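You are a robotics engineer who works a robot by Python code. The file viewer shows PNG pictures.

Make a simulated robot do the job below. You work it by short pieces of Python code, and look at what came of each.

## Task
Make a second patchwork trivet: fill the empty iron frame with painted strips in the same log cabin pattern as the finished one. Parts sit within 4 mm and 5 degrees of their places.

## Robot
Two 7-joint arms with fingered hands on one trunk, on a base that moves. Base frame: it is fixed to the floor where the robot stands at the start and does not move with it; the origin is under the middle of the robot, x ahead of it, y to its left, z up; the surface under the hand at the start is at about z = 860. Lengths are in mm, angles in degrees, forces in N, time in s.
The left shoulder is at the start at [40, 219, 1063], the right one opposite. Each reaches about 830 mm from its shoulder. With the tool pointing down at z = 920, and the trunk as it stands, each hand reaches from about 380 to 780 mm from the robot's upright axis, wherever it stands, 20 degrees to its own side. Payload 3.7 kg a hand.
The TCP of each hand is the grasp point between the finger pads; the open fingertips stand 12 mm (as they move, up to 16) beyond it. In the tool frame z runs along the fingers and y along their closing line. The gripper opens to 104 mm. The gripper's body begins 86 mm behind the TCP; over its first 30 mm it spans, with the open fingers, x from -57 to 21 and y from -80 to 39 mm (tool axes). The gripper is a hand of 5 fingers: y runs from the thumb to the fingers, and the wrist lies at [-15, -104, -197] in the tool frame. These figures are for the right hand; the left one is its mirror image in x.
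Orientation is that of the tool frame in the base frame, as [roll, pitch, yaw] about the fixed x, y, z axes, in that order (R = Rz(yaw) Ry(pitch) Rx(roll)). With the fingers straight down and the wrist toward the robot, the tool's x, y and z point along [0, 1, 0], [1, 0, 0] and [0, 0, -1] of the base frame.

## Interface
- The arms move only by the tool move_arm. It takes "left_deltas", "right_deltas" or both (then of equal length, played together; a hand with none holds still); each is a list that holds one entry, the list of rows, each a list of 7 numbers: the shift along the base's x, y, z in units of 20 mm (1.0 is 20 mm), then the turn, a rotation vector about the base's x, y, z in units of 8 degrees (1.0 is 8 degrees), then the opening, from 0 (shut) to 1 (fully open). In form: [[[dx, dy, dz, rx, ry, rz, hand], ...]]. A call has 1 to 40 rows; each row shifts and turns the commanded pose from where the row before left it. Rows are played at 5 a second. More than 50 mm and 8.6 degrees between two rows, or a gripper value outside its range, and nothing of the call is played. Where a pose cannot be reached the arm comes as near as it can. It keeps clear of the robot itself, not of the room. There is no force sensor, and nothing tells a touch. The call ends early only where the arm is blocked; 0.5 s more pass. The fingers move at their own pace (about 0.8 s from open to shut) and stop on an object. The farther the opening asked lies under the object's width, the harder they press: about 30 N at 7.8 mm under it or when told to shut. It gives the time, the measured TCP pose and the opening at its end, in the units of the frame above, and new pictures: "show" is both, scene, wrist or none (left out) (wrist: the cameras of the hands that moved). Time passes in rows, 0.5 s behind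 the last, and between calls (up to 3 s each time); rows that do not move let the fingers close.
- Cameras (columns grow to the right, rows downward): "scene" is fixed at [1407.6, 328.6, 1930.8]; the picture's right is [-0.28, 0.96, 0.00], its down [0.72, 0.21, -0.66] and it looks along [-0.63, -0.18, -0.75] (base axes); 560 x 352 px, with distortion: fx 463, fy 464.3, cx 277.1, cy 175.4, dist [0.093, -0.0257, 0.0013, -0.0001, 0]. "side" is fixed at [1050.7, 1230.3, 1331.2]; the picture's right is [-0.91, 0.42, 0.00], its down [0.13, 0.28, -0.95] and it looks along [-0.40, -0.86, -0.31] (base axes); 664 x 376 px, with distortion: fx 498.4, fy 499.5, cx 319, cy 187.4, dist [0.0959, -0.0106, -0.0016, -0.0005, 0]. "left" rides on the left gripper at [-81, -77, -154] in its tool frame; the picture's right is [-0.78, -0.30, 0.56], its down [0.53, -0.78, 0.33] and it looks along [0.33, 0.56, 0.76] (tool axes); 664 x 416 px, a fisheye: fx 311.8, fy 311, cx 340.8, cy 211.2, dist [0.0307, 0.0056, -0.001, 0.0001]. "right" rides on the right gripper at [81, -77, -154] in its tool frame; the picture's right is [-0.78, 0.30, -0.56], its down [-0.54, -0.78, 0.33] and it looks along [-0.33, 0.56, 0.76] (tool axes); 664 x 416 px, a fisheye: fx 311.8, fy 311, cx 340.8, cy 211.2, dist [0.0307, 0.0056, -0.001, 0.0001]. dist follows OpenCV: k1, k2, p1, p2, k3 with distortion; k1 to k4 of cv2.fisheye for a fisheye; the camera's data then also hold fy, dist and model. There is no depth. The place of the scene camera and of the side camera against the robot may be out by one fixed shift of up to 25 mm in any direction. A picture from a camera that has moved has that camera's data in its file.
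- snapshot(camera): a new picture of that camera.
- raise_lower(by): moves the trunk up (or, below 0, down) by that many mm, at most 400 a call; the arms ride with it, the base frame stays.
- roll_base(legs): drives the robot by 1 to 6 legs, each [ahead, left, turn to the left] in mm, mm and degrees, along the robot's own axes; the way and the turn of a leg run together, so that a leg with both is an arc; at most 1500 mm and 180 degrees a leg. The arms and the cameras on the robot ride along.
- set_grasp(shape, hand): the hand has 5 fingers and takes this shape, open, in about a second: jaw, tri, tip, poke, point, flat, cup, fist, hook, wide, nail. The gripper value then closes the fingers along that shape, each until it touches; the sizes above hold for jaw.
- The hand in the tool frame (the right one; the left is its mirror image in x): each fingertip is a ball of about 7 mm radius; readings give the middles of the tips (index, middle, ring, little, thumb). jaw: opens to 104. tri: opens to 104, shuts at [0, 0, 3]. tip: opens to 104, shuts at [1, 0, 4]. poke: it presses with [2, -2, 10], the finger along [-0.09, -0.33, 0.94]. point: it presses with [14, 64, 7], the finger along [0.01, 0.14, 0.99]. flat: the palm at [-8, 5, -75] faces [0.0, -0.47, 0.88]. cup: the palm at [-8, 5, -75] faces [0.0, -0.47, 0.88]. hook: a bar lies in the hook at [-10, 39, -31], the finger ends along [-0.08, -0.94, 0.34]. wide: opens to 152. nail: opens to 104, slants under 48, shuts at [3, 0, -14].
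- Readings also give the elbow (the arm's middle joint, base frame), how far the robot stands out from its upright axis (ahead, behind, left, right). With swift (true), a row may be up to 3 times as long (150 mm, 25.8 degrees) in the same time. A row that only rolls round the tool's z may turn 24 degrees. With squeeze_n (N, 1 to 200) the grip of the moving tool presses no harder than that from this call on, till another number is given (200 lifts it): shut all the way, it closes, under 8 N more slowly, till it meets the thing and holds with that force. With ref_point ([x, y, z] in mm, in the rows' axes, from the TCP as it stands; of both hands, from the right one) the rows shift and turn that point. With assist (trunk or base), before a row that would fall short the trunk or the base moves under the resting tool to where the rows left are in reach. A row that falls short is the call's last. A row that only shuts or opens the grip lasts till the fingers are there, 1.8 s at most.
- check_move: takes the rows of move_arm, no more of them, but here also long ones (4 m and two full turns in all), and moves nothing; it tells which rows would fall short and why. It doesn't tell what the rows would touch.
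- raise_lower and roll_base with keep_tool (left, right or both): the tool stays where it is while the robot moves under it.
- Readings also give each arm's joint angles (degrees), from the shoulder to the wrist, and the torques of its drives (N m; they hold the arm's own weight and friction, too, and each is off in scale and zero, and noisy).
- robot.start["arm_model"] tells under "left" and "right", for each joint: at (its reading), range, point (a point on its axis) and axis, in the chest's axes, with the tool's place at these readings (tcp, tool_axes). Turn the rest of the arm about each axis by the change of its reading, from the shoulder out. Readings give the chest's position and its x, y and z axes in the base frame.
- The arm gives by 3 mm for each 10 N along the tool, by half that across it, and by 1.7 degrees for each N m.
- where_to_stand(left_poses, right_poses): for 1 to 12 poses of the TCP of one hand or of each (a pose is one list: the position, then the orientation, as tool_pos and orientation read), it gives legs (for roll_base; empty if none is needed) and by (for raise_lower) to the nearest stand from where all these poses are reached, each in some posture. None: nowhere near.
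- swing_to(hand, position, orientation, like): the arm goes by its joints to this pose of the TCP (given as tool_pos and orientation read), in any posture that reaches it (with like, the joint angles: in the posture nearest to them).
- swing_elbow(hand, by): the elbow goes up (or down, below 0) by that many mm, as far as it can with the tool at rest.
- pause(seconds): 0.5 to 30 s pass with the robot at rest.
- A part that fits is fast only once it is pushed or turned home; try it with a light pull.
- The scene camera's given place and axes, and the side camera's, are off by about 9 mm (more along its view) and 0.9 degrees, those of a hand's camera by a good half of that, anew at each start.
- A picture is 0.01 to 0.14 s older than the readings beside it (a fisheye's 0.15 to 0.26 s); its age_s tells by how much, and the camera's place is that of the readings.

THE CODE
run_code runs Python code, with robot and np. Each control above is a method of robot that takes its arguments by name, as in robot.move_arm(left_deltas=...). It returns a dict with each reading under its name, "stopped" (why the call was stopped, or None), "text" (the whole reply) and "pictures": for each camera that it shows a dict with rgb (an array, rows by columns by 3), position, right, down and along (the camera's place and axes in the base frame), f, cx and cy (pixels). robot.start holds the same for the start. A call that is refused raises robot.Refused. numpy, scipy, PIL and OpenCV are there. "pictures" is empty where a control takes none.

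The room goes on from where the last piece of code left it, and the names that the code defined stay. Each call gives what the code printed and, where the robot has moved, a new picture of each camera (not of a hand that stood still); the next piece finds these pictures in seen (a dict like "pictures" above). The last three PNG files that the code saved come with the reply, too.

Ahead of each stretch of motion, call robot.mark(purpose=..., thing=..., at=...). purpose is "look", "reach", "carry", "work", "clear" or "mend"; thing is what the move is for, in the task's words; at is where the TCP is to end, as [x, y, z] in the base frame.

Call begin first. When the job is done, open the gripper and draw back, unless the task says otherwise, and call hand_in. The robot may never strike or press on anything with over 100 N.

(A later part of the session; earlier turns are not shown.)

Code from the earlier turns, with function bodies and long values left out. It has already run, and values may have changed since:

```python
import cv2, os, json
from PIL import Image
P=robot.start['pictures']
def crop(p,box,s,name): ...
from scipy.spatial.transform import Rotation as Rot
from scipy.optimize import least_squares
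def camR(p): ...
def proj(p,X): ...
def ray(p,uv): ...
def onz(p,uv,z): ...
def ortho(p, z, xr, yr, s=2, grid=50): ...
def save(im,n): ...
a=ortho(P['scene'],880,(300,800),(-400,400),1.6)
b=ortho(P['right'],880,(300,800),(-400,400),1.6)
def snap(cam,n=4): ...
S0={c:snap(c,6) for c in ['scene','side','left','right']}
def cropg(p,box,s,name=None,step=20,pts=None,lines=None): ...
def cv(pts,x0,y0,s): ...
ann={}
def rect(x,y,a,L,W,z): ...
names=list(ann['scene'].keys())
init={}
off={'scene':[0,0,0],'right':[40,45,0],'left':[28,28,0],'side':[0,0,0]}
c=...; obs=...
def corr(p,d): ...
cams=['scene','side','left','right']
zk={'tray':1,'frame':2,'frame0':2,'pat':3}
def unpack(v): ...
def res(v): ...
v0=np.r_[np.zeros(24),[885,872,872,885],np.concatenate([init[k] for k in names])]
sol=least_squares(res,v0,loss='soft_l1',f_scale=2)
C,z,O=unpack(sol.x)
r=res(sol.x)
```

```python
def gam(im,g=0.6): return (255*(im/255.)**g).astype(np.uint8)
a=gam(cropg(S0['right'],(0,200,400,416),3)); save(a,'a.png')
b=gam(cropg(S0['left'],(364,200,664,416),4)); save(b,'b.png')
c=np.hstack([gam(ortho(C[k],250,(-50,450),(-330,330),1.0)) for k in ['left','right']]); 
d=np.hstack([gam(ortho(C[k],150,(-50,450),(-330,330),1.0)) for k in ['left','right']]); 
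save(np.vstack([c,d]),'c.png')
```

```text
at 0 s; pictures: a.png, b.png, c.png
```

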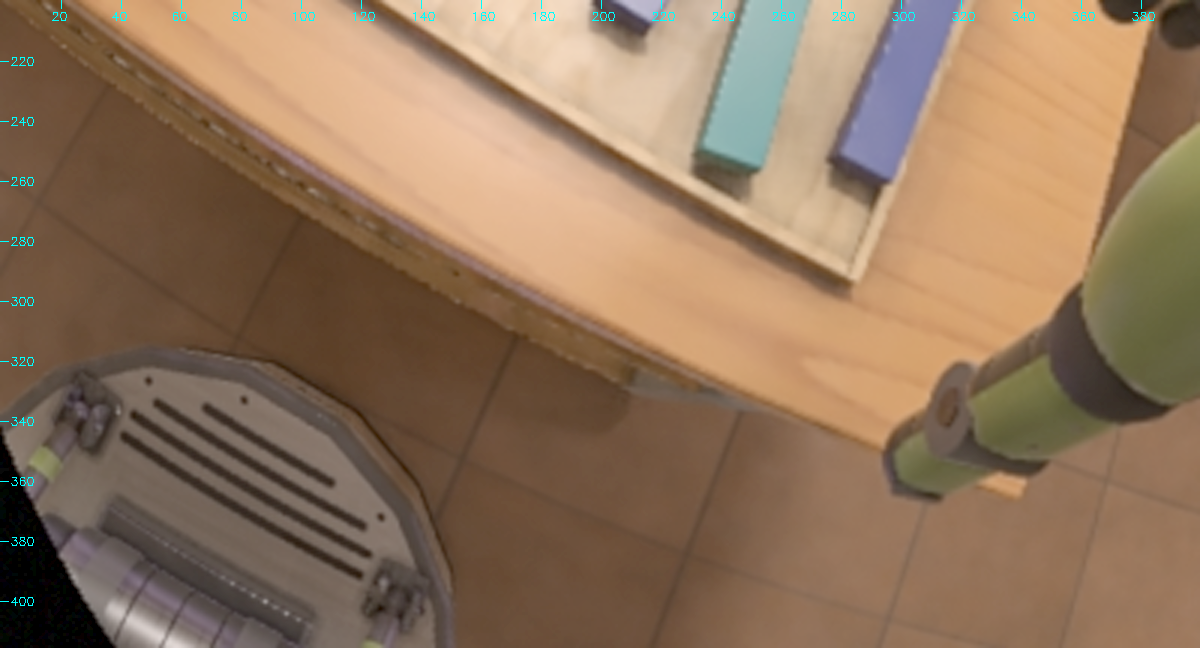

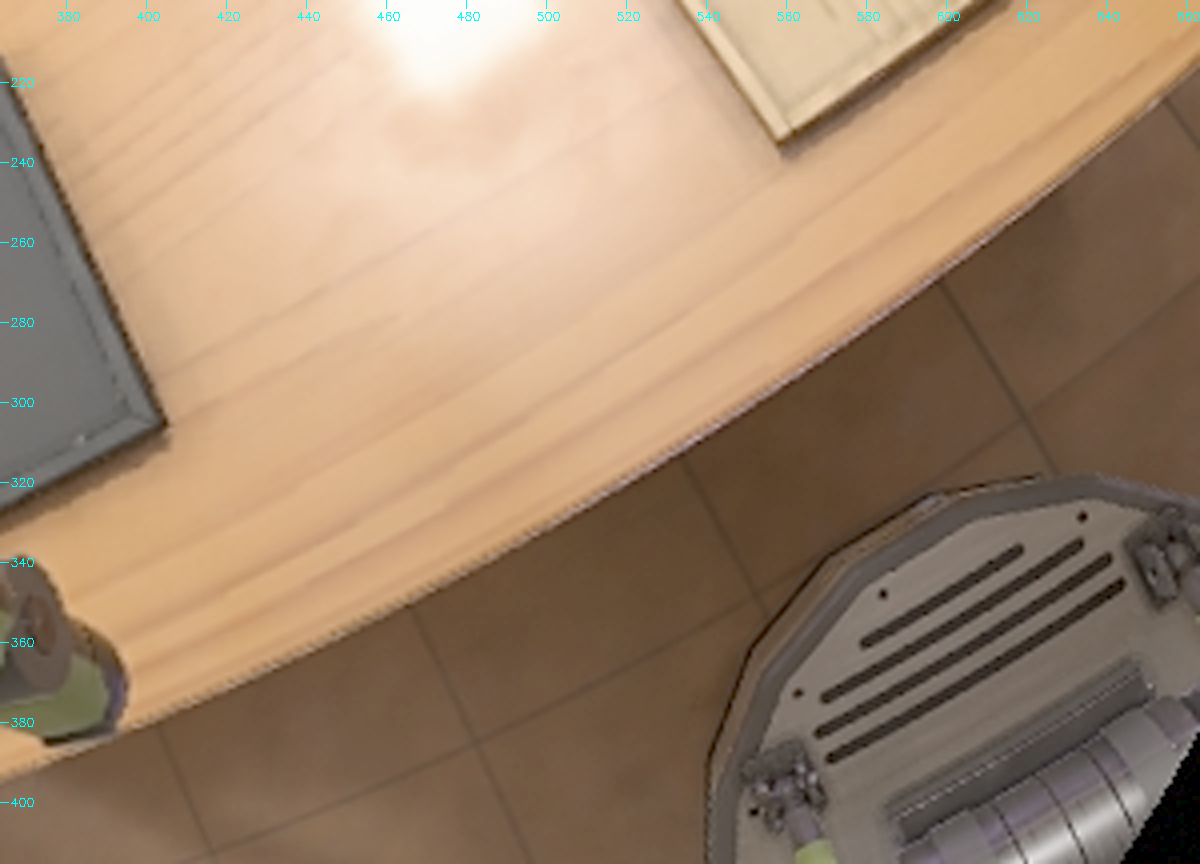

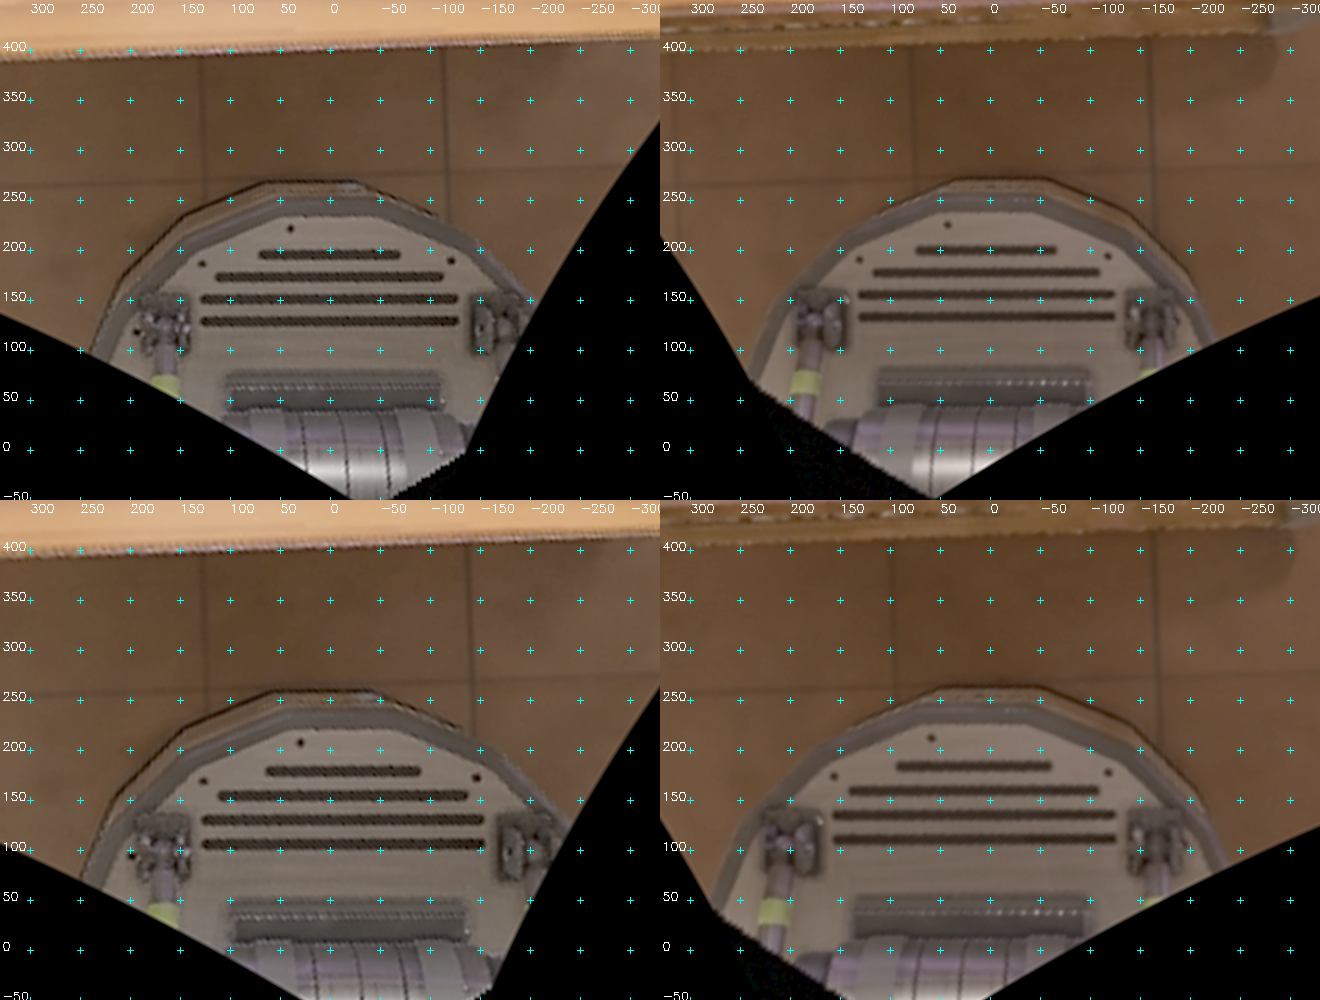

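```python
from scipy.ndimage import map_coordinates, gaussian_filter
def T_of(x,y,z,a,rx=0,ry=0):
    T=np.eye(4); T[:3,:3]=Rot.from_euler('xyz',[rx,ry,a],degrees=True).as_matrix(); T[:3,3]=[x,y,z]; return T
def tf(T,X): return np.asarray(X)@T[:3,:3].T+T[:3,3]
# box: origin at the middle of the top face; unit coords u,v in [-.5,.5], w in [-1,0]
def box_edges():
    E=[]
    for s in(1,-1):
        for w,nz in((0,1),(-1,-1)):
            E.append(((-.5,s*.5,w),(.5,s*.5,w),(0,s,0),(0,0,nz)))
            E.append(((s*.5,-.5,w),(s*.5,.5,w),(s,0,0),(0,0,nz)))
        for t in(1,-1): E.append(((s*.5,t*.5,0),(s*.5,t*.5,-1),(s,0,0),(0,t,0)))
    return [tuple(np.array(e,float) for e in x) for x in E]
BE=box_edges()
def occluded(cam,X,boxes):
    occ=np.zeros(len(X),bool)
    for T,d in boxes:
        Ti=np.linalg.inv(T); o=tf(Ti,cam); x=tf(Ti,X); v=x-o
        lo=np.array([-d[0]/2,-d[1]/2,-d[2]])-.8; hi=np.array([d[0]/2,d[1]/2,0])+.8
        with np.errstate(all='ignore'): t1=(lo-o)/v; t2=(hi-o)/v
        tn=np.minimum(t1,t2).max(1); tx=np.maximum(t1,t2).min(1)
        occ|=(tn<tx)&(tn<1)&(tx>0)
    return occ
def find_edge(p,uv,n,R=2.5,thr=8):
    fl=p.get('fl'); 
    if fl is None: fl=p['fl']=np.asarray(p['rgb'],float)
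    ts=np.arange(-R-1,R+1.01,.25); tg=np.stack([-n[:,1],n[:,0]],1)
    prof=0
    for o in(-1,0,1):
        Q=uv[:,None,:]+ts[None,:,None]*n[:,None,:]+o*tg[:,None,:]
        prof=prof+np.stack([map_coordinates(fl[...,c],[Q[...,1],Q[...,0]],order=1,mode='nearest') for c in range(3)],-1)/3
    g=np.linalg.norm(prof[:,4:]-prof[:,:-4],axis=-1); tt=ts[2:-2]
    g=gaussian_filter(g,(0,1.2),mode='nearest')
    k=np.argmax(g*np.exp(-.5*(tt/(R*1.2))**2),1); i=np.arange(len(k))
    for _ in range(3):
        k=np.clip(k,1,len(tt)-2); k=k+(g[i,k+1]>g[i,k]).astype(int)*(g[i,k+1]>=g[i,k-1])-(g[i,k-1]>g[i,k]).astype(int)*(g[i,k-1]>g[i,k+1])
    ok=(k>0)&(k<len(tt)-1); k=np.clip(k,1,len(tt)-2)
    a,b,c=g[i,k-1],g[i,k],g[i,k+1]; den=a-2*b+c
    t=tt[k]+.25*np.where(den<-1e-9,.5*(a-c)/np.minimum(den,-1e-9),0).clip(-1,1)
    H,W=fl.shape[:2]
    ok&=(b>thr)&(uv[:,0]>3)&(uv[:,0]<W-4)&(uv[:,1]>3)&(uv[:,1]<H-4)&(np.abs(t)<=R)
    return uv+t[:,None]*n,ok,b
def show_box(p,T,d,all_=False):
    L=[]
    for a,b,n1,n2 in BE:
        A=tf(T,a*d);B=tf(T,b*d); v=p['position']-(A+B)/2
        if all_ or v@T[:3,:3]@n1>0 or v@T[:3,:3]@n2>0: L.append(proj(p,A+np.linspace(0,1,8)[:,None]*(B-A)))
    return L
for c,box,s,n in [('side',(205,212,432,312),7,'a.png'),('left',(285,200,412,345),8,'b.png'),('scene',(325,160,412,312),8,'c.png')]:
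    save(gam(cropg(S0[c],box,s,step=10),0.55),n)
```

```text
at 0 s; pictures: a.png, b.png, c.png
```

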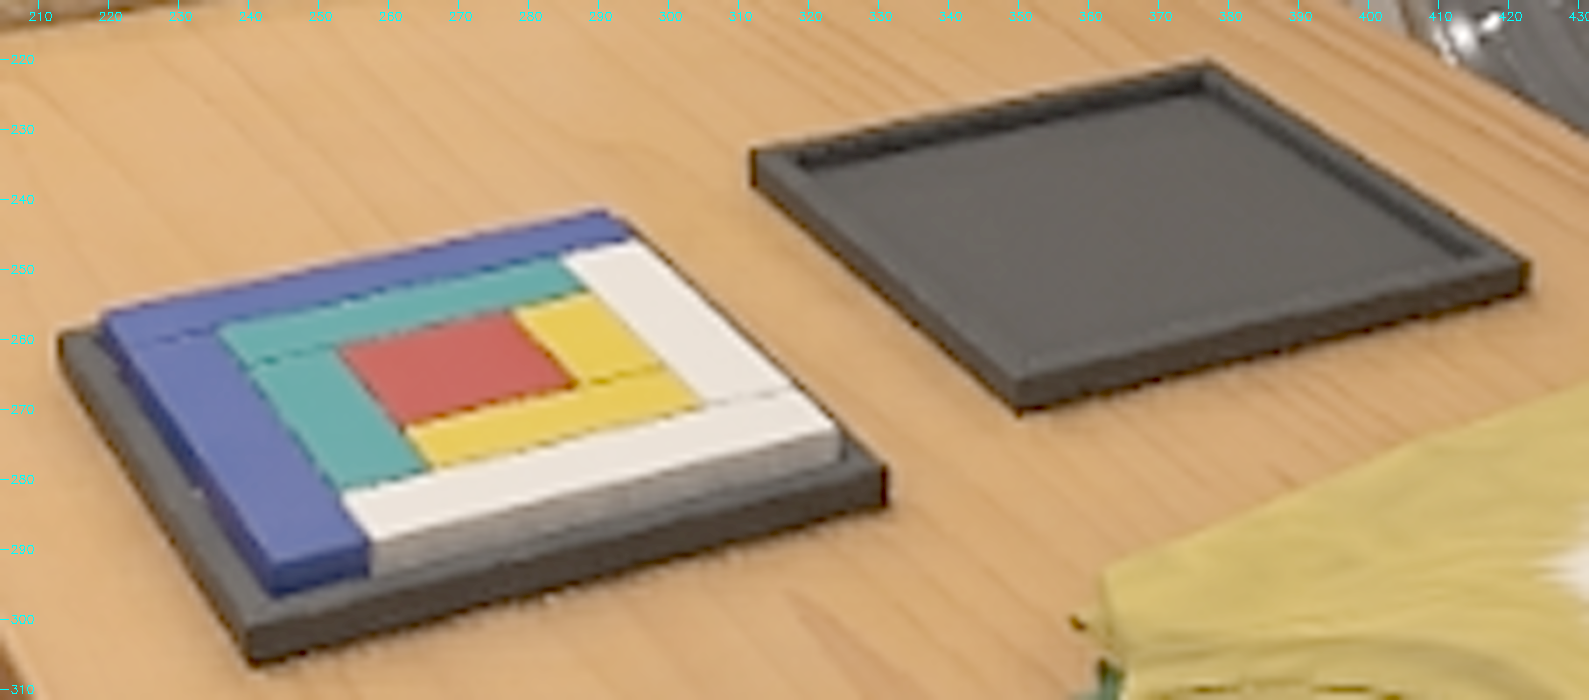

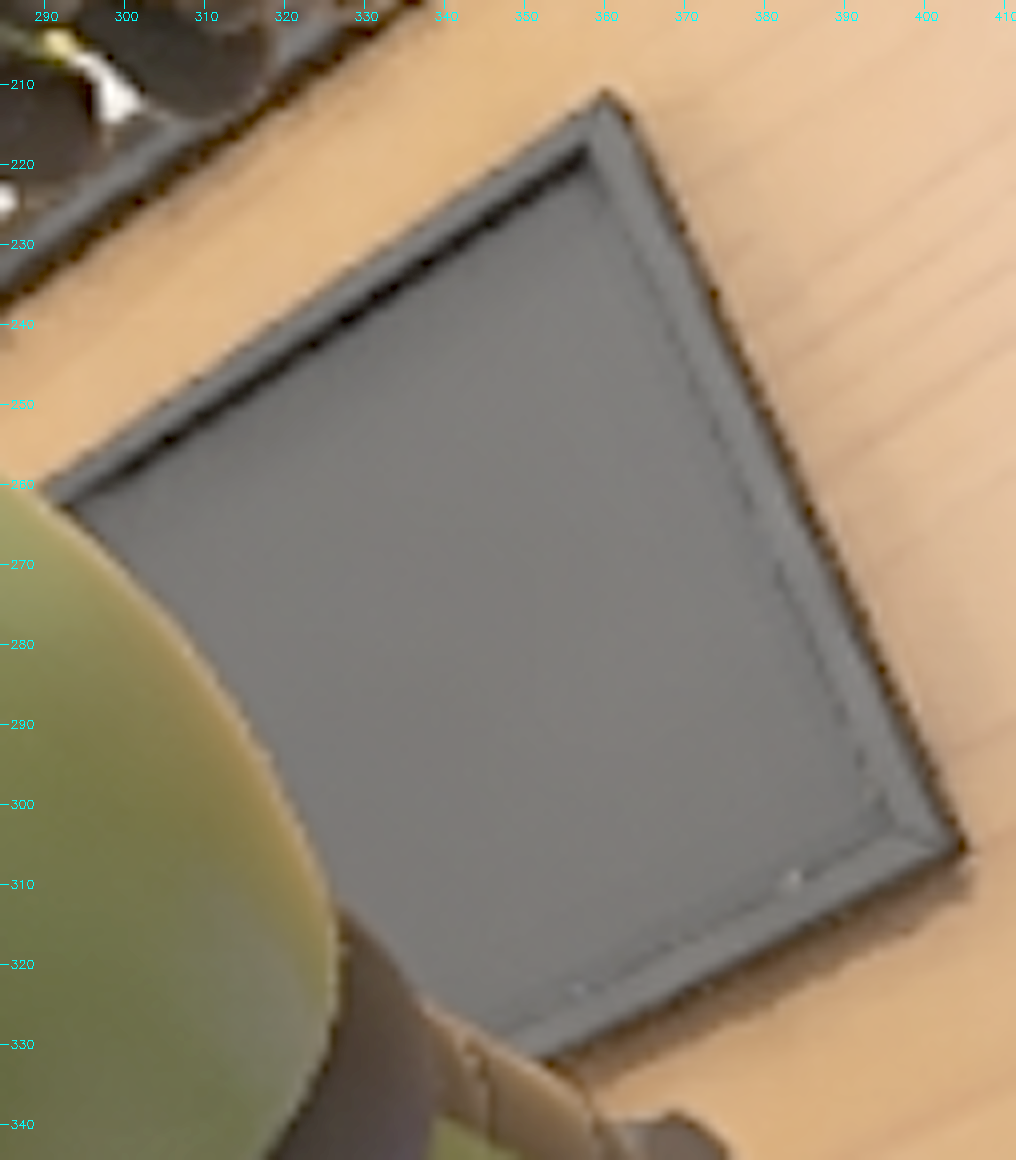

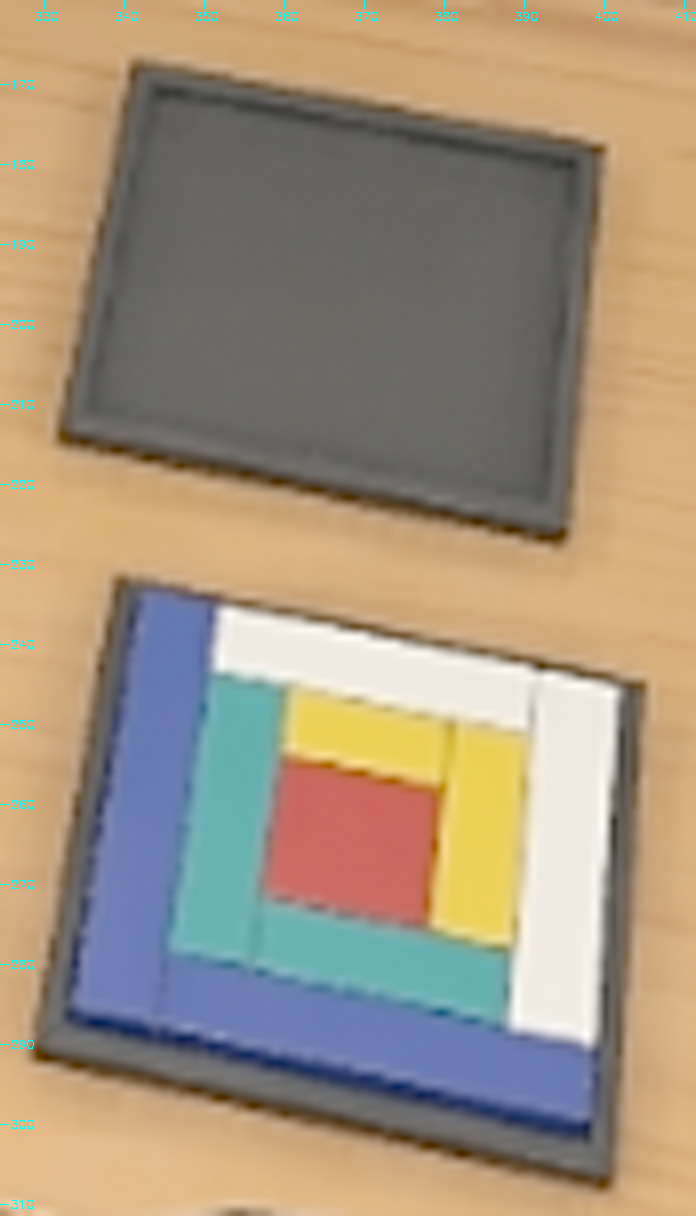

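```python
NU=dict(red=(2,2),yellow2=(2,1),yellow3=(3,1),teal3=(3,1),teal4=(4,1),white4=(4,1),white5=(5,1),blue5=(5,1),blue6=(6,1),pink=(4,1),green=(5,1))
# place in the pattern (units of pitch from the middle; x ahead, y left) and angle
SLOT=dict(red=(0,0,0),yellow2=(-1.5,0,90),yellow3=(-.5,1.5,0),teal3=(1.5,.5,90),teal4=(0,-1.5,0),white4=(-2.5,0,90),white5=(-.5,2.5,0),blue5=(2.5,.5,90),blue6=(0,-2.5,0))
PR={}
for i,c in enumerate(cams): PR['cam_'+c]=sol.x[6*i:6*i+6].copy()
for k in NU: PR[k]=O[k][:3].copy()
PR['frame']=O['frame'][:3].copy(); PR['frame0']=np.array([780.1,412.8,2.0])
for k,v in dict(zt=866,tfl=5,H=20,U=25.5,g=.8,FO=173,FI=157,FH=13,FF=4).items(): PR[k]=np.array([v],float)
def dims(q,k): n,m=NU[k]; return np.array([n*q['U'][0]-q['g'][0],m*q['U'][0]-q['g'][0],q['H'][0]])
def obj(q,name):
    s=lambda k:q[k][0]
    kind,_,k=name.partition(':')
    if kind=='tray': return T_of(*q[k][:2],s('zt')+s('tfl')+s('H'),q[k][2]),dims(q,k)
    if kind=='out': return T_of(*q[k][:2],s('zt')+s('FH'),q[k][2]),np.array([s('FO'),s('FO'),s('FH')])
    if kind=='in': return T_of(*q[k][:2],s('zt')+s('FH'),q[k][2]),np.array([s('FI'),s('FI'),s('FH')-s('FF')])
    if kind=='pat':
        u,v,a=SLOT[k]; return T_of(*q['frame0'][:2],s('zt')+s('FF')+s('H'),q['frame0'][2])@T_of(u*s('U'),v*s('U'),0,a),dims(q,k)
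    if kind=='set':
        kk=k.split('@')[0]; return T_of(*q['set_'+k][:2],s('zt')+s('FF')+s('H'),q['set_'+k][2]),dims(q,kk)
class View:
    def __init__(s,cam,p,objs,mask=None,w=1,occ=()):
        s.cam,s.p,s.objs,s.mask,s.w,s.occ=cam,p,list(objs),mask,w,list(occ); s.obs={}; s.extra=None; s.Tt=None
    def camera(s,q):
        p=corr(s.p,q['cam_'+s.cam])
        if s.extra is not None: p=corr(p,q[s.extra])
        return p
    def ob(s,q,name):
        if name.startswith('hand:'):
            k=name[5:]; h=q['hand_'+k]; return s.Tt@np.diag([1,-1,-1,1.])@T_of(*h),dims(q,k.split('@')[0])
        return obj(q,name)
    def measure(s,q,R=2.5,sp=3):
        p=s.camera(q); cam=p['position']; B={n:s.ob(q,n) for n in s.objs+s.occ}; s.obs={}
        for name in s.objs:
            T,d=B[name]; U_,M_,N_,W_=[],[],[],[]; inner=name.startswith('in:')
            for a,b,n1,n2 in BE:
                A=tf(T,a*d);Bq=tf(T,b*d); v=cam-(A+Bq)/2; v/=np.linalg.norm(v); vl=v@T[:3,:3]; f1,f2=vl@n1,vl@n2
                if a[2]!=b[2] and (inner or (f1>0)==(f2>0)): continue
                w=1.
                if inner:
                    if f1>-.15: continue
                    w=.6
                else:
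                    if f1<=0 and f2<=0: continue
                    if name.startswith('pat') and a[2]+b[2]<0: continue
                    if a[2]==b[2]:
                        # width of the side face in pixels
                        mid=(a+b)/2; o=mid.copy(); o[2]=-1-o[2]
                        e=proj(p,tf(T,np.array([a,b,mid,o])*d)); t=e[1]-e[0]; t/=np.linalg.norm(t)+1e-9
                        wd=abs((e[3]-e[2])@np.array([-t[1],t[0]]))
                        if f1>0 and wd<2.5 and a[2]==0: continue
                        if a[2]==-1: w=.5
                        if f1>0 and f2>0: w=.4 if name.startswith('out') else .7
                e=proj(p,np.array([A,Bq])); Lp=np.linalg.norm(e[1]-e[0])
                if Lp<6 or Lp>900: continue
                m=min(2.5/Lp,.4); ts=np.linspace(m,1-m,max(2,min(25,int(Lp/sp))))
                Uu=a+ts[:,None]*(b-a); X=tf(T,Uu*d); uv=proj(p,X); tg=proj(p,X+(Bq-A)*1e-3)-uv; tg/=np.linalg.norm(tg,axis=1)[:,None]
                n=np.stack([-tg[:,1],tg[:,0]],1)
                oth=[]
                for kx,(Tx,dx) in B.items():
                    if kx==name or kx.startswith('in:') or kx.startswith('out:'): continue
                    if (name[:3] in('pat','set') and kx[:3]==name[:3] and a[2]+b[2]==0): continue
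                    oth.append((Tx,dx))
                ok=~occluded(cam,X,oth)
                if name.startswith('set') and a[2]+b[2]<0:
                    # hidden behind the rim?
                    Tf,df=obj(q,'in:frame'); v3=cam-X; t=((Tf[2,3]-X[:,2])/v3[:,2]).clip(0,None); Y=tf(np.linalg.inv(Tf),X+v3*t[:,None])
                    ok&=np.abs(Y[:,:2]).max(1)<df[0]/2-2
                mm,ok2,gr=find_edge(p,uv,n,R,thr=4 if name[:2] in('in','ou') else 8); ok&=ok2
                if s.mask is not None:
                    ii=np.clip(np.round(uv).astype(int),0,[s.mask.shape[1]-1,s.mask.shape[0]-1]); ok&=~s.mask[ii[:,1],ii[:,0]]
                if ok.sum()<2: continue
                U_.append(Uu[ok]);M_.append(mm[ok]);N_.append(n[ok]);W_.append(np.full(ok.sum(),w/np.sqrt(max(1,ok.sum()/6))))
            if U_: s.obs[name]=[np.concatenate(x) for x in(U_,M_,N_,W_)]
    def res(s,q,raw=False):
        if not s.obs: return np.zeros(0)
        p=s.camera(q); X=[]
        for name,(U_,M_,N_,W_) in s.obs.items():
            T,d=s.ob(q,name); X.append(tf(T,U_*d))
        M_,N_,W_=[np.concatenate([o[i] for o in s.obs.values()]) for i in(1,2,3)]
        r=((proj(p,np.concatenate(X))-M_)*N_).sum(1)
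        if raw: return r
        r=r/.3; r=np.sign(r)*np.sqrt(np.log1p(r*r/1.5)*1.5)
        return r*W_*s.w
    def draw(s,q,box,sc,name=None,g=.8,pts=False):
        p=s.camera(q); L=[]
        for n in s.objs: L+=show_box(p,*s.ob(q,n)) if not n.startswith('in:') else show_box(p,*s.ob(q,n),True)
        pp=dict(p); pp['rgb']=gam(p['rgb'],g)
        return cropg(pp,box,sc,name,lines=L,pts=np.concatenate([o[1] for o in s.obs.values()]) if pts and s.obs else None)
PRIOR={'cam_scene':(np.zeros(6),np.r_[[14]*3,[.6]*3]),'cam_side':(np.zeros(6),np.r_[[14]*3,[.6]*3]),
       'cam_left':(np.zeros(6),np.r_[[3.5]*3,[.33]*3]),'cam_right':(np.zeros(6),np.r_[[3.5]*3,[.33]*3])}
def fit(views,free,q=None,Rs=(3,2,1.5),meas=None,extra=None,quiet=False):
    q={k:v.copy() for k,v in (q or PR).items()}
    idx=np.cumsum([0]+[len(q[k]) for k in free])
    def up(v):
        qq=dict(q)
        for i,k in enumerate(free): qq[k]=v[idx[i]:idx[i+1]]
        return qq
    def f(v):
        qq=up(v); r=[V.res(qq) for V in views]
        for k in free:
            if k in PRIOR: r.append((qq[k]-PRIOR[k][0])/PRIOR[k][1])
        if extra: r.append(extra(qq))
        r.append((v-v0)*1e-2)
        return np.concatenate(r)
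    v0=v=np.concatenate([q[k] for k in free])
    for R in Rs:
        for V in (views if meas is None else meas): V.measure(up(v),R)
        so=least_squares(f,v,max_nfev=15,x_scale=1.0,diff_step=None); v=so.x
    q={k:np.array(x) for k,x in up(v).items()}
    sd=np.sqrt(np.diag(np.linalg.inv(so.jac.T@so.jac)))
    if not quiet:
        for i,k in enumerate(free): print(k,q[k],'+-',sd[idx[i]:idx[i+1]])
        print('median px',[(V.cam,len(V.res(q)),round(float(np.median(np.abs(V.res(q,True)))),2)) for V in views if V.obs])
    return q
trayobjs=['tray:'+k for k in NU]; fr=['out:frame','in:frame']; f0=['out:frame0']+['pat:'+k for k in SLOT]
def polymask(poly,shape=(416,664)):
    m=np.zeros(shape,np.uint8); cv2.fillPoly(m,[np.array(poly,np.int32)],1); return m>0
mL=polymask([(0,140),(255,145),(305,160),(342,185),(338,205),(300,228),(262,240),(300,265),(330,310),(360,332),(400,360),(400,416),(0,416)])
mR=polymask([(345,175),(430,140),(664,140),(664,416),(290,416),(290,345),(360,290),(345,200)])
V0=[View('scene',S0['scene'],trayobjs+fr+f0),View('side',S0['side'],trayobjs+fr+f0),View('left',S0['left'],trayobjs+fr+['out:frame0'],mL,occ=f0[1:]),View('right',S0['right'],trayobjs,mR)]
import time; t=time.time()
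PR=fit(V0,list(PR.keys())); print(time.time()-t)
V0[3].draw(PR,(140,0,380,280),4,'a.png'); V0[1].draw(PR,(165,155,432,312),5,'b.png'); V0[2].draw(PR,(260,0,664,340),3,'c.png')
```

```text
cam_scene [16.37  7.05  0.31 -0.77  0.52  0.55] +- [4.74 3.86 8.47 0.08 0.16 0.15]
cam_side [-3.34  2.88  4.71 -0.22 -0.21 -0.16] +- [5.04 3.77 9.19 0.05 0.18 0.08]
cam_left [-0.42 -2.76  6.12 -0.43 -0.16 -0.21] +- [2.48 2.47 2.43 0.12 0.1  0.15]
cam_right [ 1.83  4.02 -5.78 -0.6  -0.06 -0.17] +- [2.52 2.69 2.49 0.12 0.1  0.15]
red [729.59   7.71  36.8 ] +- [3.27 2.66 0.42]
yellow2 [ 623.94 -156.41   54.32] +- [2.91 2.95 0.56]
yellow3 [ 827.34 -130.94  159.52] +- [3.82 3.08 0.35]
teal3 [ 501.47 -160.82   11.38] +- [2.59 2.9  0.31]
teal4 [ 724.65 -137.44  151.6 ] +- [3.31 2.98 0.26]
white4 [562.03 -24.24  63.05] +- [2.64 2.54 0.27]
white5 [ 762.68 -207.05    0.43] +- [3.54 3.28 0.29]
blue5 [ 552.06 -213.73    2.47] +- [2.74 3.14 0.25]
blue6 [ 568.81 -105.15    0.55] +- [2.7  2.74 0.24]
pink [660.62 -11.64  90.45] +- [2.97 2.6  0.32]
green [824.11 -24.72  90.52] +- [3.75 2.83 0.31]
frame [553.35 376.48   1.67] +- [2.81 3.31 0.25]
frame0 [781.27 412.44   1.88] +- [3.69 3.64 0.21]
zt [868.13] +- [3.76]
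tfl [7.74] +- [0.57]
H [15.86] +- [0.19]
U [25.66] +- [0.18]
g [0.97] +- [0.08]
FO [173.81] +- [1.25]
FI [174.01] +- [1.46]
FH [11.63] +- [0.47]
FF [5.65] +- [0.42]
median px [('scene', 726, 0.12), ('side', 791, 0.14), ('left', 708, 0.11), ('right', 707, 0.15)]
30.628631591796875
at 0 s; pictures: a.png, b.png, c.png
```

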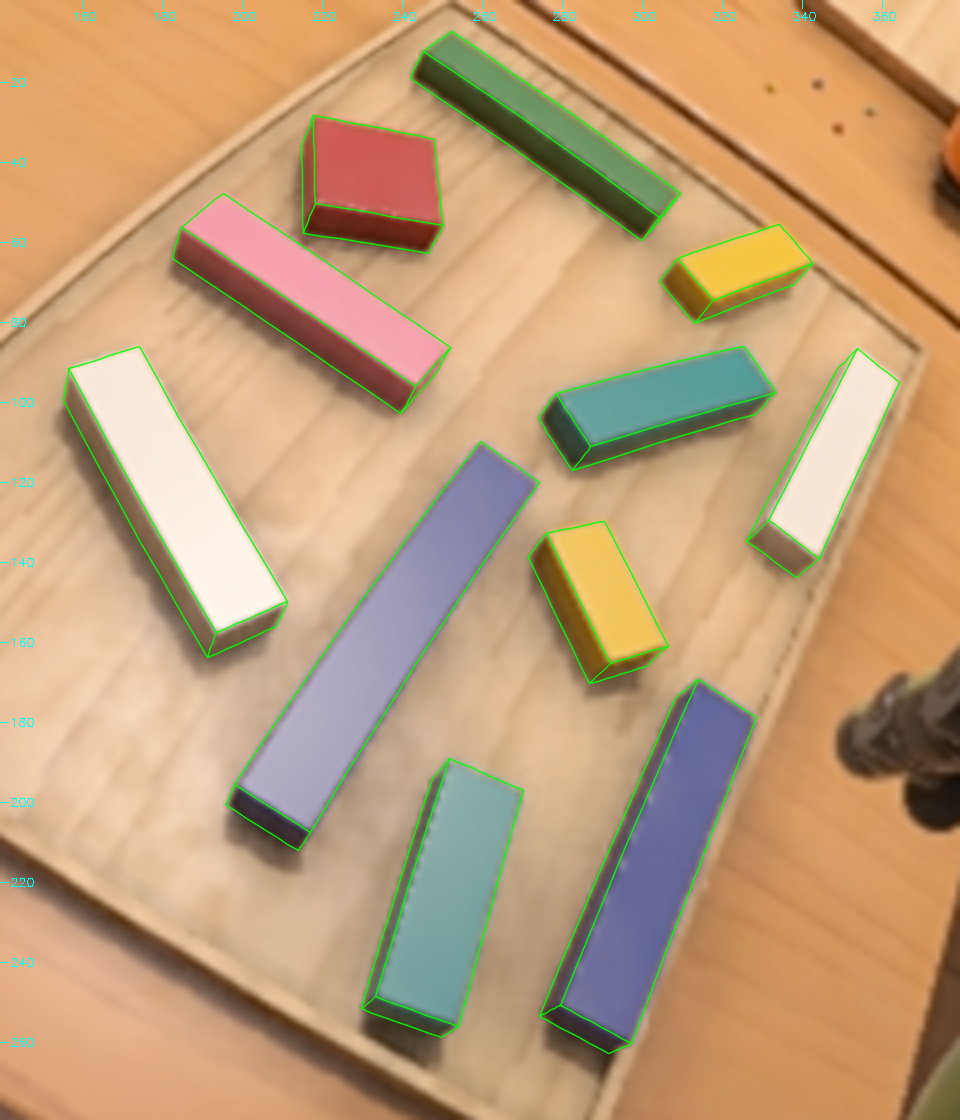

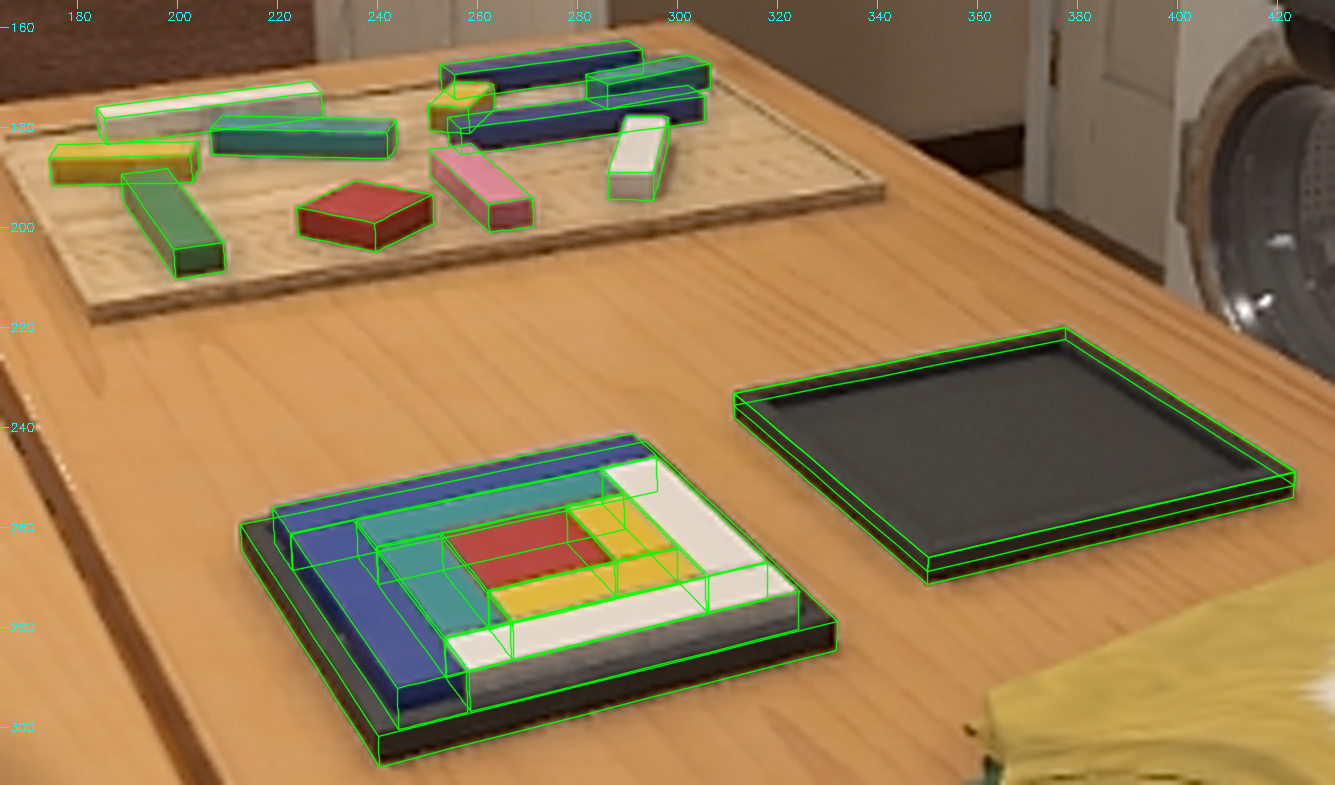

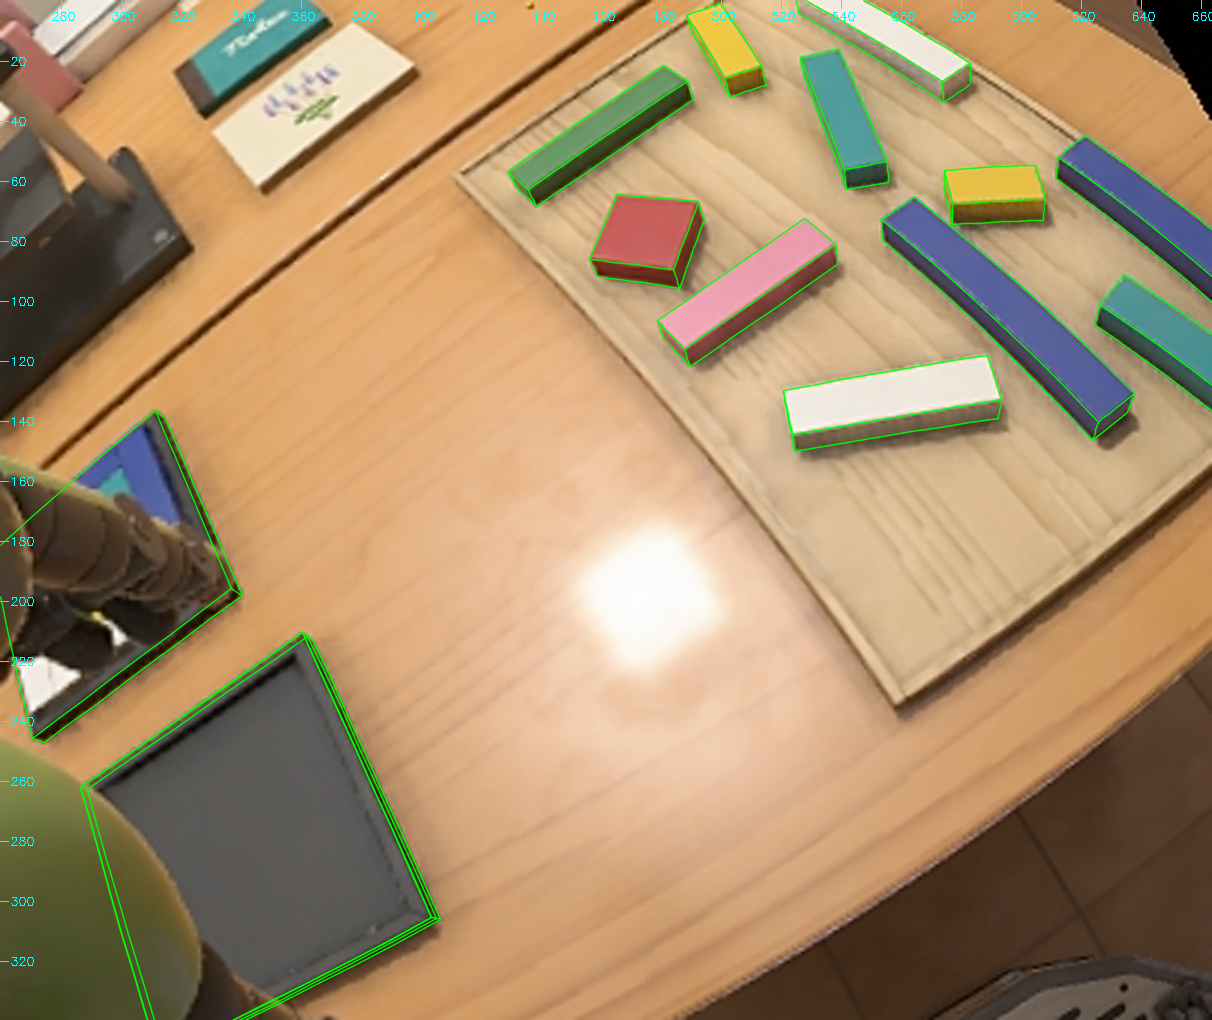

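```python
_fe=find_edge
for FI0 in (155,158,161):
    PR['FI'][:]=FI0; PR['FF'][:]=5
    Vi=[View(c,S0[c],['in:frame'],mL if c=='left' else None) for c in ['scene','side','left']]
    q=fit(Vi,['FI','FF'],Rs=(1,1))
PR['FI']=q['FI']
save(np.hstack([Vi[2].draw(q,(285,200,412,345),6,g=.5,pts=True)]),'a.png'); Vi[1].draw(q,(305,212,432,280),9,'b.png',g=.5,pts=True)
# profile across the far rim in the left camera
pl=V0[2].camera(PR); Tf=obj(PR,'out:frame')[0]
for nm,pp,fn in [('left far',pl,lambda s,t:[s,t,0]),('left -y',pl,lambda s,t:[t,-s,0]),('left near',pl,lambda s,t:[-s,t,0]),('side -y',V0[1].camera(PR),lambda s,t:[t,-s,0])]:
    ss=np.arange(68,92,1.); out=[]
    for s in ss:
        uv=proj(pp,tf(Tf,np.array([fn(s,t) for t in np.arange(-60,10,2.)]))); out.append(map_coordinates(pp['fl'][...,1],[uv[:,1],uv[:,0]],order=1).mean())
    print(nm,dict(zip(ss.astype(int).tolist(),np.round(out).astype(int).tolist())))
```

```text
FI [155.44] +- [1.06]
FF [4.15] +- [0.58]
median px [('scene', 34, 0.26), ('side', 52, 0.17), ('left', 48, 0.58)]
FI [157.27] +- [0.99]
FF [3.35] +- [0.58]
median px [('scene', 18, 0.39), ('side', 40, 0.17), ('left', 48, 0.24)]
FI [158.09] +- [0.83]
FF [3.] +- [0.54]
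median px [('scene', 11, 0.42), ('side', 36, 0.2), ('left', 47, 0.13)]
left far {68: 58, 69: 57, 70: 56, 71: 52, 72: 44, 73: 34, 74: 22, 75: 12, 76: 8, 77: 11, 78: 20, 79: 34, 80: 50, 81: 62, 82: 68, 83: 68, 84: 68, 85: 71, 86: 83, 87: 101, 88: 120, 89: 132, 90: 137, 91: 139}
left -y {68: 70, 69: 70, 70: 70, 71: 69, 72: 68, 73: 67, 74: 67, 75: 66, 76: 64, 77: 61, 78: 59, 79: 62, 80: 68, 81: 73, 82: 75, 83: 76, 84: 75, 85: 68, 86: 53, 87: 38, 88: 30, 89: 35, 90: 57, 91: 86}
left near {68: 67, 69: 66, 70: 66, 71: 66, 72: 66, 73: 64, 74: 62, 75: 61, 76: 61, 77: 61, 78: 59, 79: 59, 80: 62, 81: 67, 82: 69, 83: 69, 84: 69, 85: 64, 86: 51, 87: 37, 88: 28, 89: 27, 90: 30, 91: 36}
side -y {68: 13, 69: 13, 70: 13, 71: 13, 72: 14, 73: 15, 74: 16, 75: 18, 76: 20, 77: 22, 78: 24, 79: 26, 80: 29, 81: 32, 82: 35, 83: 39, 84: 45, 85: 53, 86: 64, 87: 76, 88: 88, 89: 100, 90: 110, 91: 117}
at 0 s; pictures: a.png, b.png
```

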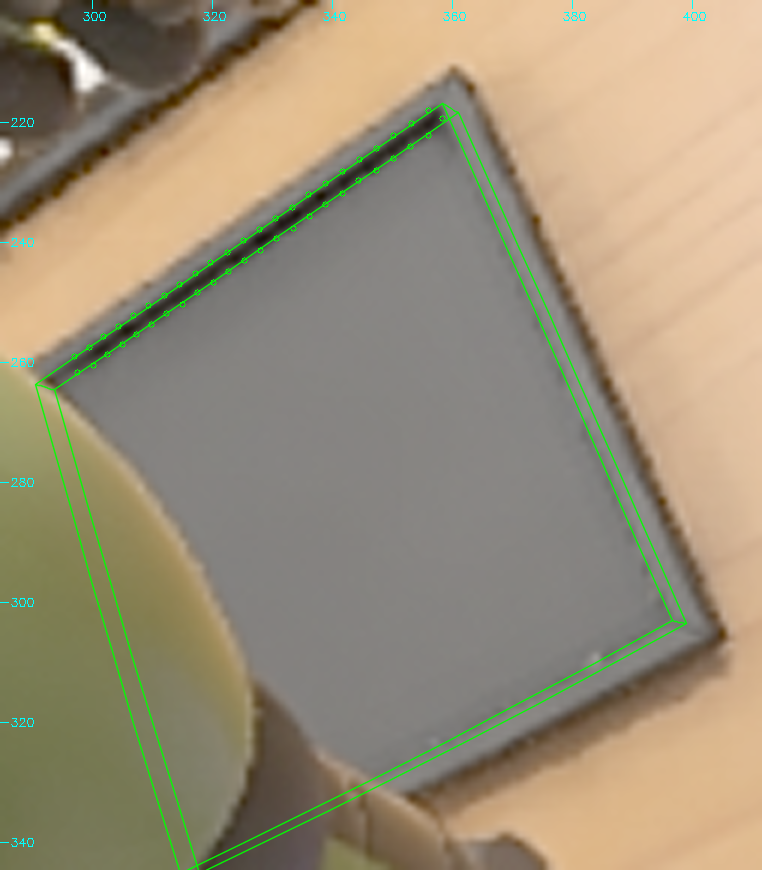

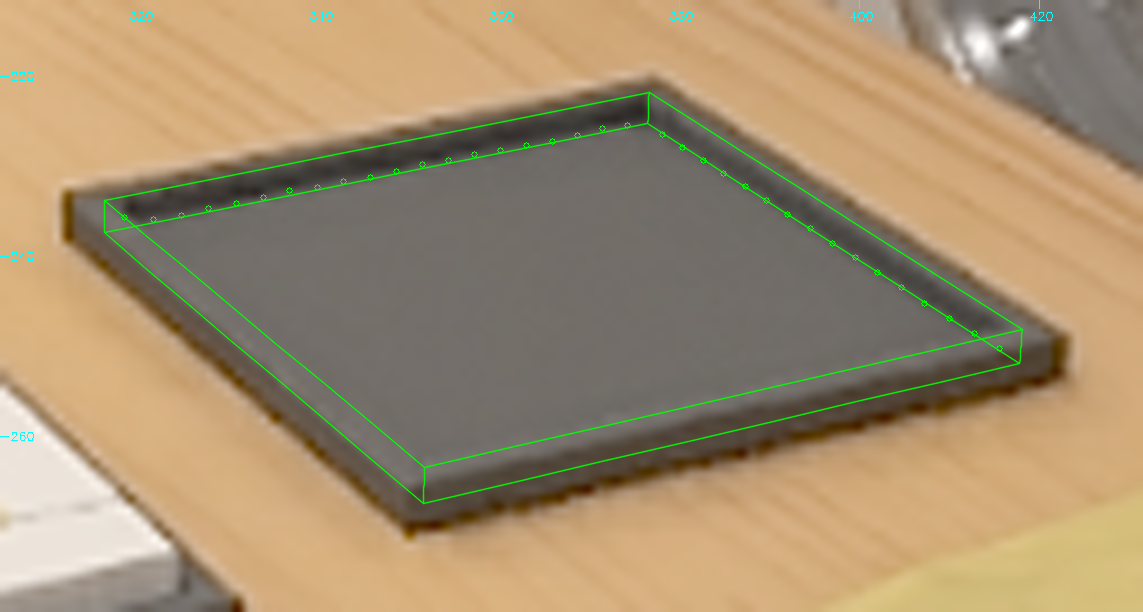

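```python
PR['FI'][:]=157.7; PR['FF'][:]=4.5
AM=robot.start['arm_model']['right']
q0=np.array(AM['at']); PT=np.array(AM['point']); AX=np.array(AM['axis']); AX/=np.linalg.norm(AX,axis=1)[:,None]; RG=np.array(AM['range'])
T0=np.eye(4); T0[:3,:3]=np.array(AM['tool_axes']).T; T0[:3,3]=AM['tcp']
def rod(a,t):
    K=np.array([[0,-a[2],a[1]],[a[2],0,-a[0]],[-a[1],a[0],0]]); return np.eye(3)+np.sin(t)*K+(1-np.cos(t))*K@K
def FK(q):
    T=np.eye(4); pts=[];axs=[]
    for i in range(7):
        pts.append(T[:3,:3]@PT[i]+T[:3,3]); axs.append(T[:3,:3]@AX[i])
        R=rod(AX[i],np.radians(q[i]-q0[i])); M=np.eye(4); M[:3,:3]=R; M[:3,3]=PT[i]-R@PT[i]; T=T@M
    return T@T0,np.array(pts),np.array(axs)
def IK(Tg,qs,it=60,mg=4):
    q=qs.copy(); mid=RG.mean(1); half=(RG[:,1]-RG[:,0])/2
    for n in range(it):
        T,p,a=FK(q); e=np.r_[(Tg[:3,3]-T[:3,3])/300,Rot.from_matrix(Tg[:3,:3]@T[:3,:3].T).as_rotvec()]
        J=np.vstack([np.cross(a,T[:3,3]-p).T/300,a.T]); Jp=J.T@np.linalg.inv(J@J.T+2e-3*np.eye(6))
        u=(q-mid)/half; dq=Jp@e+(np.eye(7)-np.linalg.pinv(J)@J)@(-.25*u**5)*(n<it-12)
        dq*=min(1,.3/(np.abs(dq).max()+1e-9)); q=np.clip(q+np.degrees(dq),RG[:,0]+1,RG[:,1]-1)
    T,p,a=FK(q); e=np.linalg.norm(Tg[:3,3]-T[:3,3])+300*np.linalg.norm(Rot.from_matrix(Tg[:3,:3]@T[:3,:3].T).as_rotvec())
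    return q,e,p
def Rtool(phi): return Rot.from_euler('xyz',[180,0,90+phi],degrees=True).as_matrix()
def Ttool(p,phi):
    T=np.eye(4); T[:3,:3]=Rtool(phi); T[:3,3]=p; return T
picks=dict(red=37,yellow2=54,yellow3=-20.5,teal3=11,teal4=-28,white4=63,white5=0,blue5=2.5,blue6=90.5)
places=dict(red=2,yellow2=92,yellow3=2,teal3=92,teal4=2,white4=92,white5=2,blue5=92,blue6=92)
def slot(k,q=None):
    q=q or PR; u,v,a=SLOT[k]; return T_of(*q['frame'][:2],q['zt'][0]+q['FF'][0]+q['H'][0],q['frame'][2])@T_of(u*q['U'][0],v*q['U'][0],0,a)
poses=[('p'+k,[*PR[k][:2],892],a) for k,a in picks.items()]+[('s'+k,[*slot(k)[:2,3],890],a) for k,a in places.items()]
key=[p for p in poses if p[0] in('pyellow3','pwhite5','pteal4','pteal3','pblue6','swhite5','swhite4','sblue5','steal4')]
def evalstand(x,y,h,dz,ps=key,verbose=False):
    Ci=np.linalg.inv(T_of(x,y,1063.7+dz,h)); m=[]
    for n,p,a in ps:
        q,e,pts=IK(Ci@Ttool(p,a),q0,40); mg=np.minimum(q-RG[:,0],RG[:,1]-q)
        m.append(min(mg.min(),q[3]-15)-e)
        if verbose: print(n,q.round(),round(e,1),'elbow',tf(np.linalg.inv(Ci),pts[3]).round(),'wrist(robot)',pts[5].round())
    return np.array(m)
t=time.time()
for h in (0,10,20,30):
    for y in (100,160,220,280):
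        for dz in (0,80):
            m=evalstand(95,y,h,dz); print(h,y,dz,m.round(),round(m.min()))
print(time.time()-t)
```

```text
0 100 0 [  22.   11.   29.   44.   29.  -30.    6. -322. -278.] -322
0 100 80 [  21.   12.   33.   50.   35.  -32.    6. -335. -286.] -335
0 160 0 [  21.   15.   31.   45.   26.   11.   18. -153.  -68.] -153
0 160 80 [  19.   16.   36.   44.   31.   11.   18. -161.  -83.] -161
0 220 0 [14. 22. 34. 35. 21. 22. 28.  3. 13.] 3
0 220 80 [12. 23. 40. 34. 27. 22. 28.  3. 13.] 3
0 280 0 [-11.  31.  37.  18.  17.  29.  38.  14.  25.] -11
0 280 80 [-13.  32.  45.  17.  22.  26.  38.  14.  25.] -13
10 100 0 [  37.    4.   26.   43.   31.   11.   19. -178.  -37.] -178
10 100 80 [  42.    5.   31.   51.   39.   11.   19. -187.  -63.] -187
10 160 0 [39. 10. 29. 45. 28. 22. 30.  3. 18.] 3
10 160 80 [41. 10. 35. 54. 36. 22. 30.  3. 18.] 3
10 220 0 [37. 17. 32. 46. 23. 26. 40. 14. 30.] 14
10 220 80 [36. 18. 40. 48. 32. 24. 40. 14. 30.] 14
10 280 0 [28. 27. 37. 36. 18. 26. 36. 25. 40.] 18
10 280 80 [27. 28. 46. 35. 28. 23. 37. 23. 40.] 23
20 100 0 [ 34. -26.  23.  45.  37.  23.  32.   3.  22.] -26
20 100 80 [ 41. -15.  30.  56.  38.  22.  32.   2.  22.] -15
20 160 0 [37.  6. 28. 49. 37. 24. 42. 15. 35.] 6
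20 160 80 [45.  7. 37. 61. 38. 22. 42. 15. 34.] 7
20 220 0 [40. 15. 34. 51. 34. 24. 35. 24. 42.] 15
20 220 80 [49. 15. 45. 57. 33. 21. 36. 22. 45.] 15
20 280 0 [43. 15. 41. 45. 28. 23. 27. 24. 41.] 15
20 280 80 [42. 18. 53. 44. 31. 20. 28. 21. 46.] 18
30 100 0 [ 33. -62.  25.  50.  32.  22.  45.  17.  39.] -62
30 100 80 [ 42. -56.  35.  51.  33.  20.  45.  17.  39.] -56
30 160 0 [38.  4. 35. 47. 35. 22. 36. 22. 43.] 4
30 160 80 [49.  5. 38. 49. 35. 19. 36. 20. 49.] 5
30 220 0 [43. -4. 42. 45. 32. 20. 26. 22. 42.] -4
30 220 80 [55.  6. 43. 47. 34. 17. 27. 19. 48.] 6
30 280 0 [48. -8. 40. 46. 25. 15. 18. 21. 41.] -8
30 280 80 [50.  3. 43. 48. 34. 16. 19. 18. 48.] 3
9.674667358398438
at 0 s; pictures: none, as the robot has not moved
```

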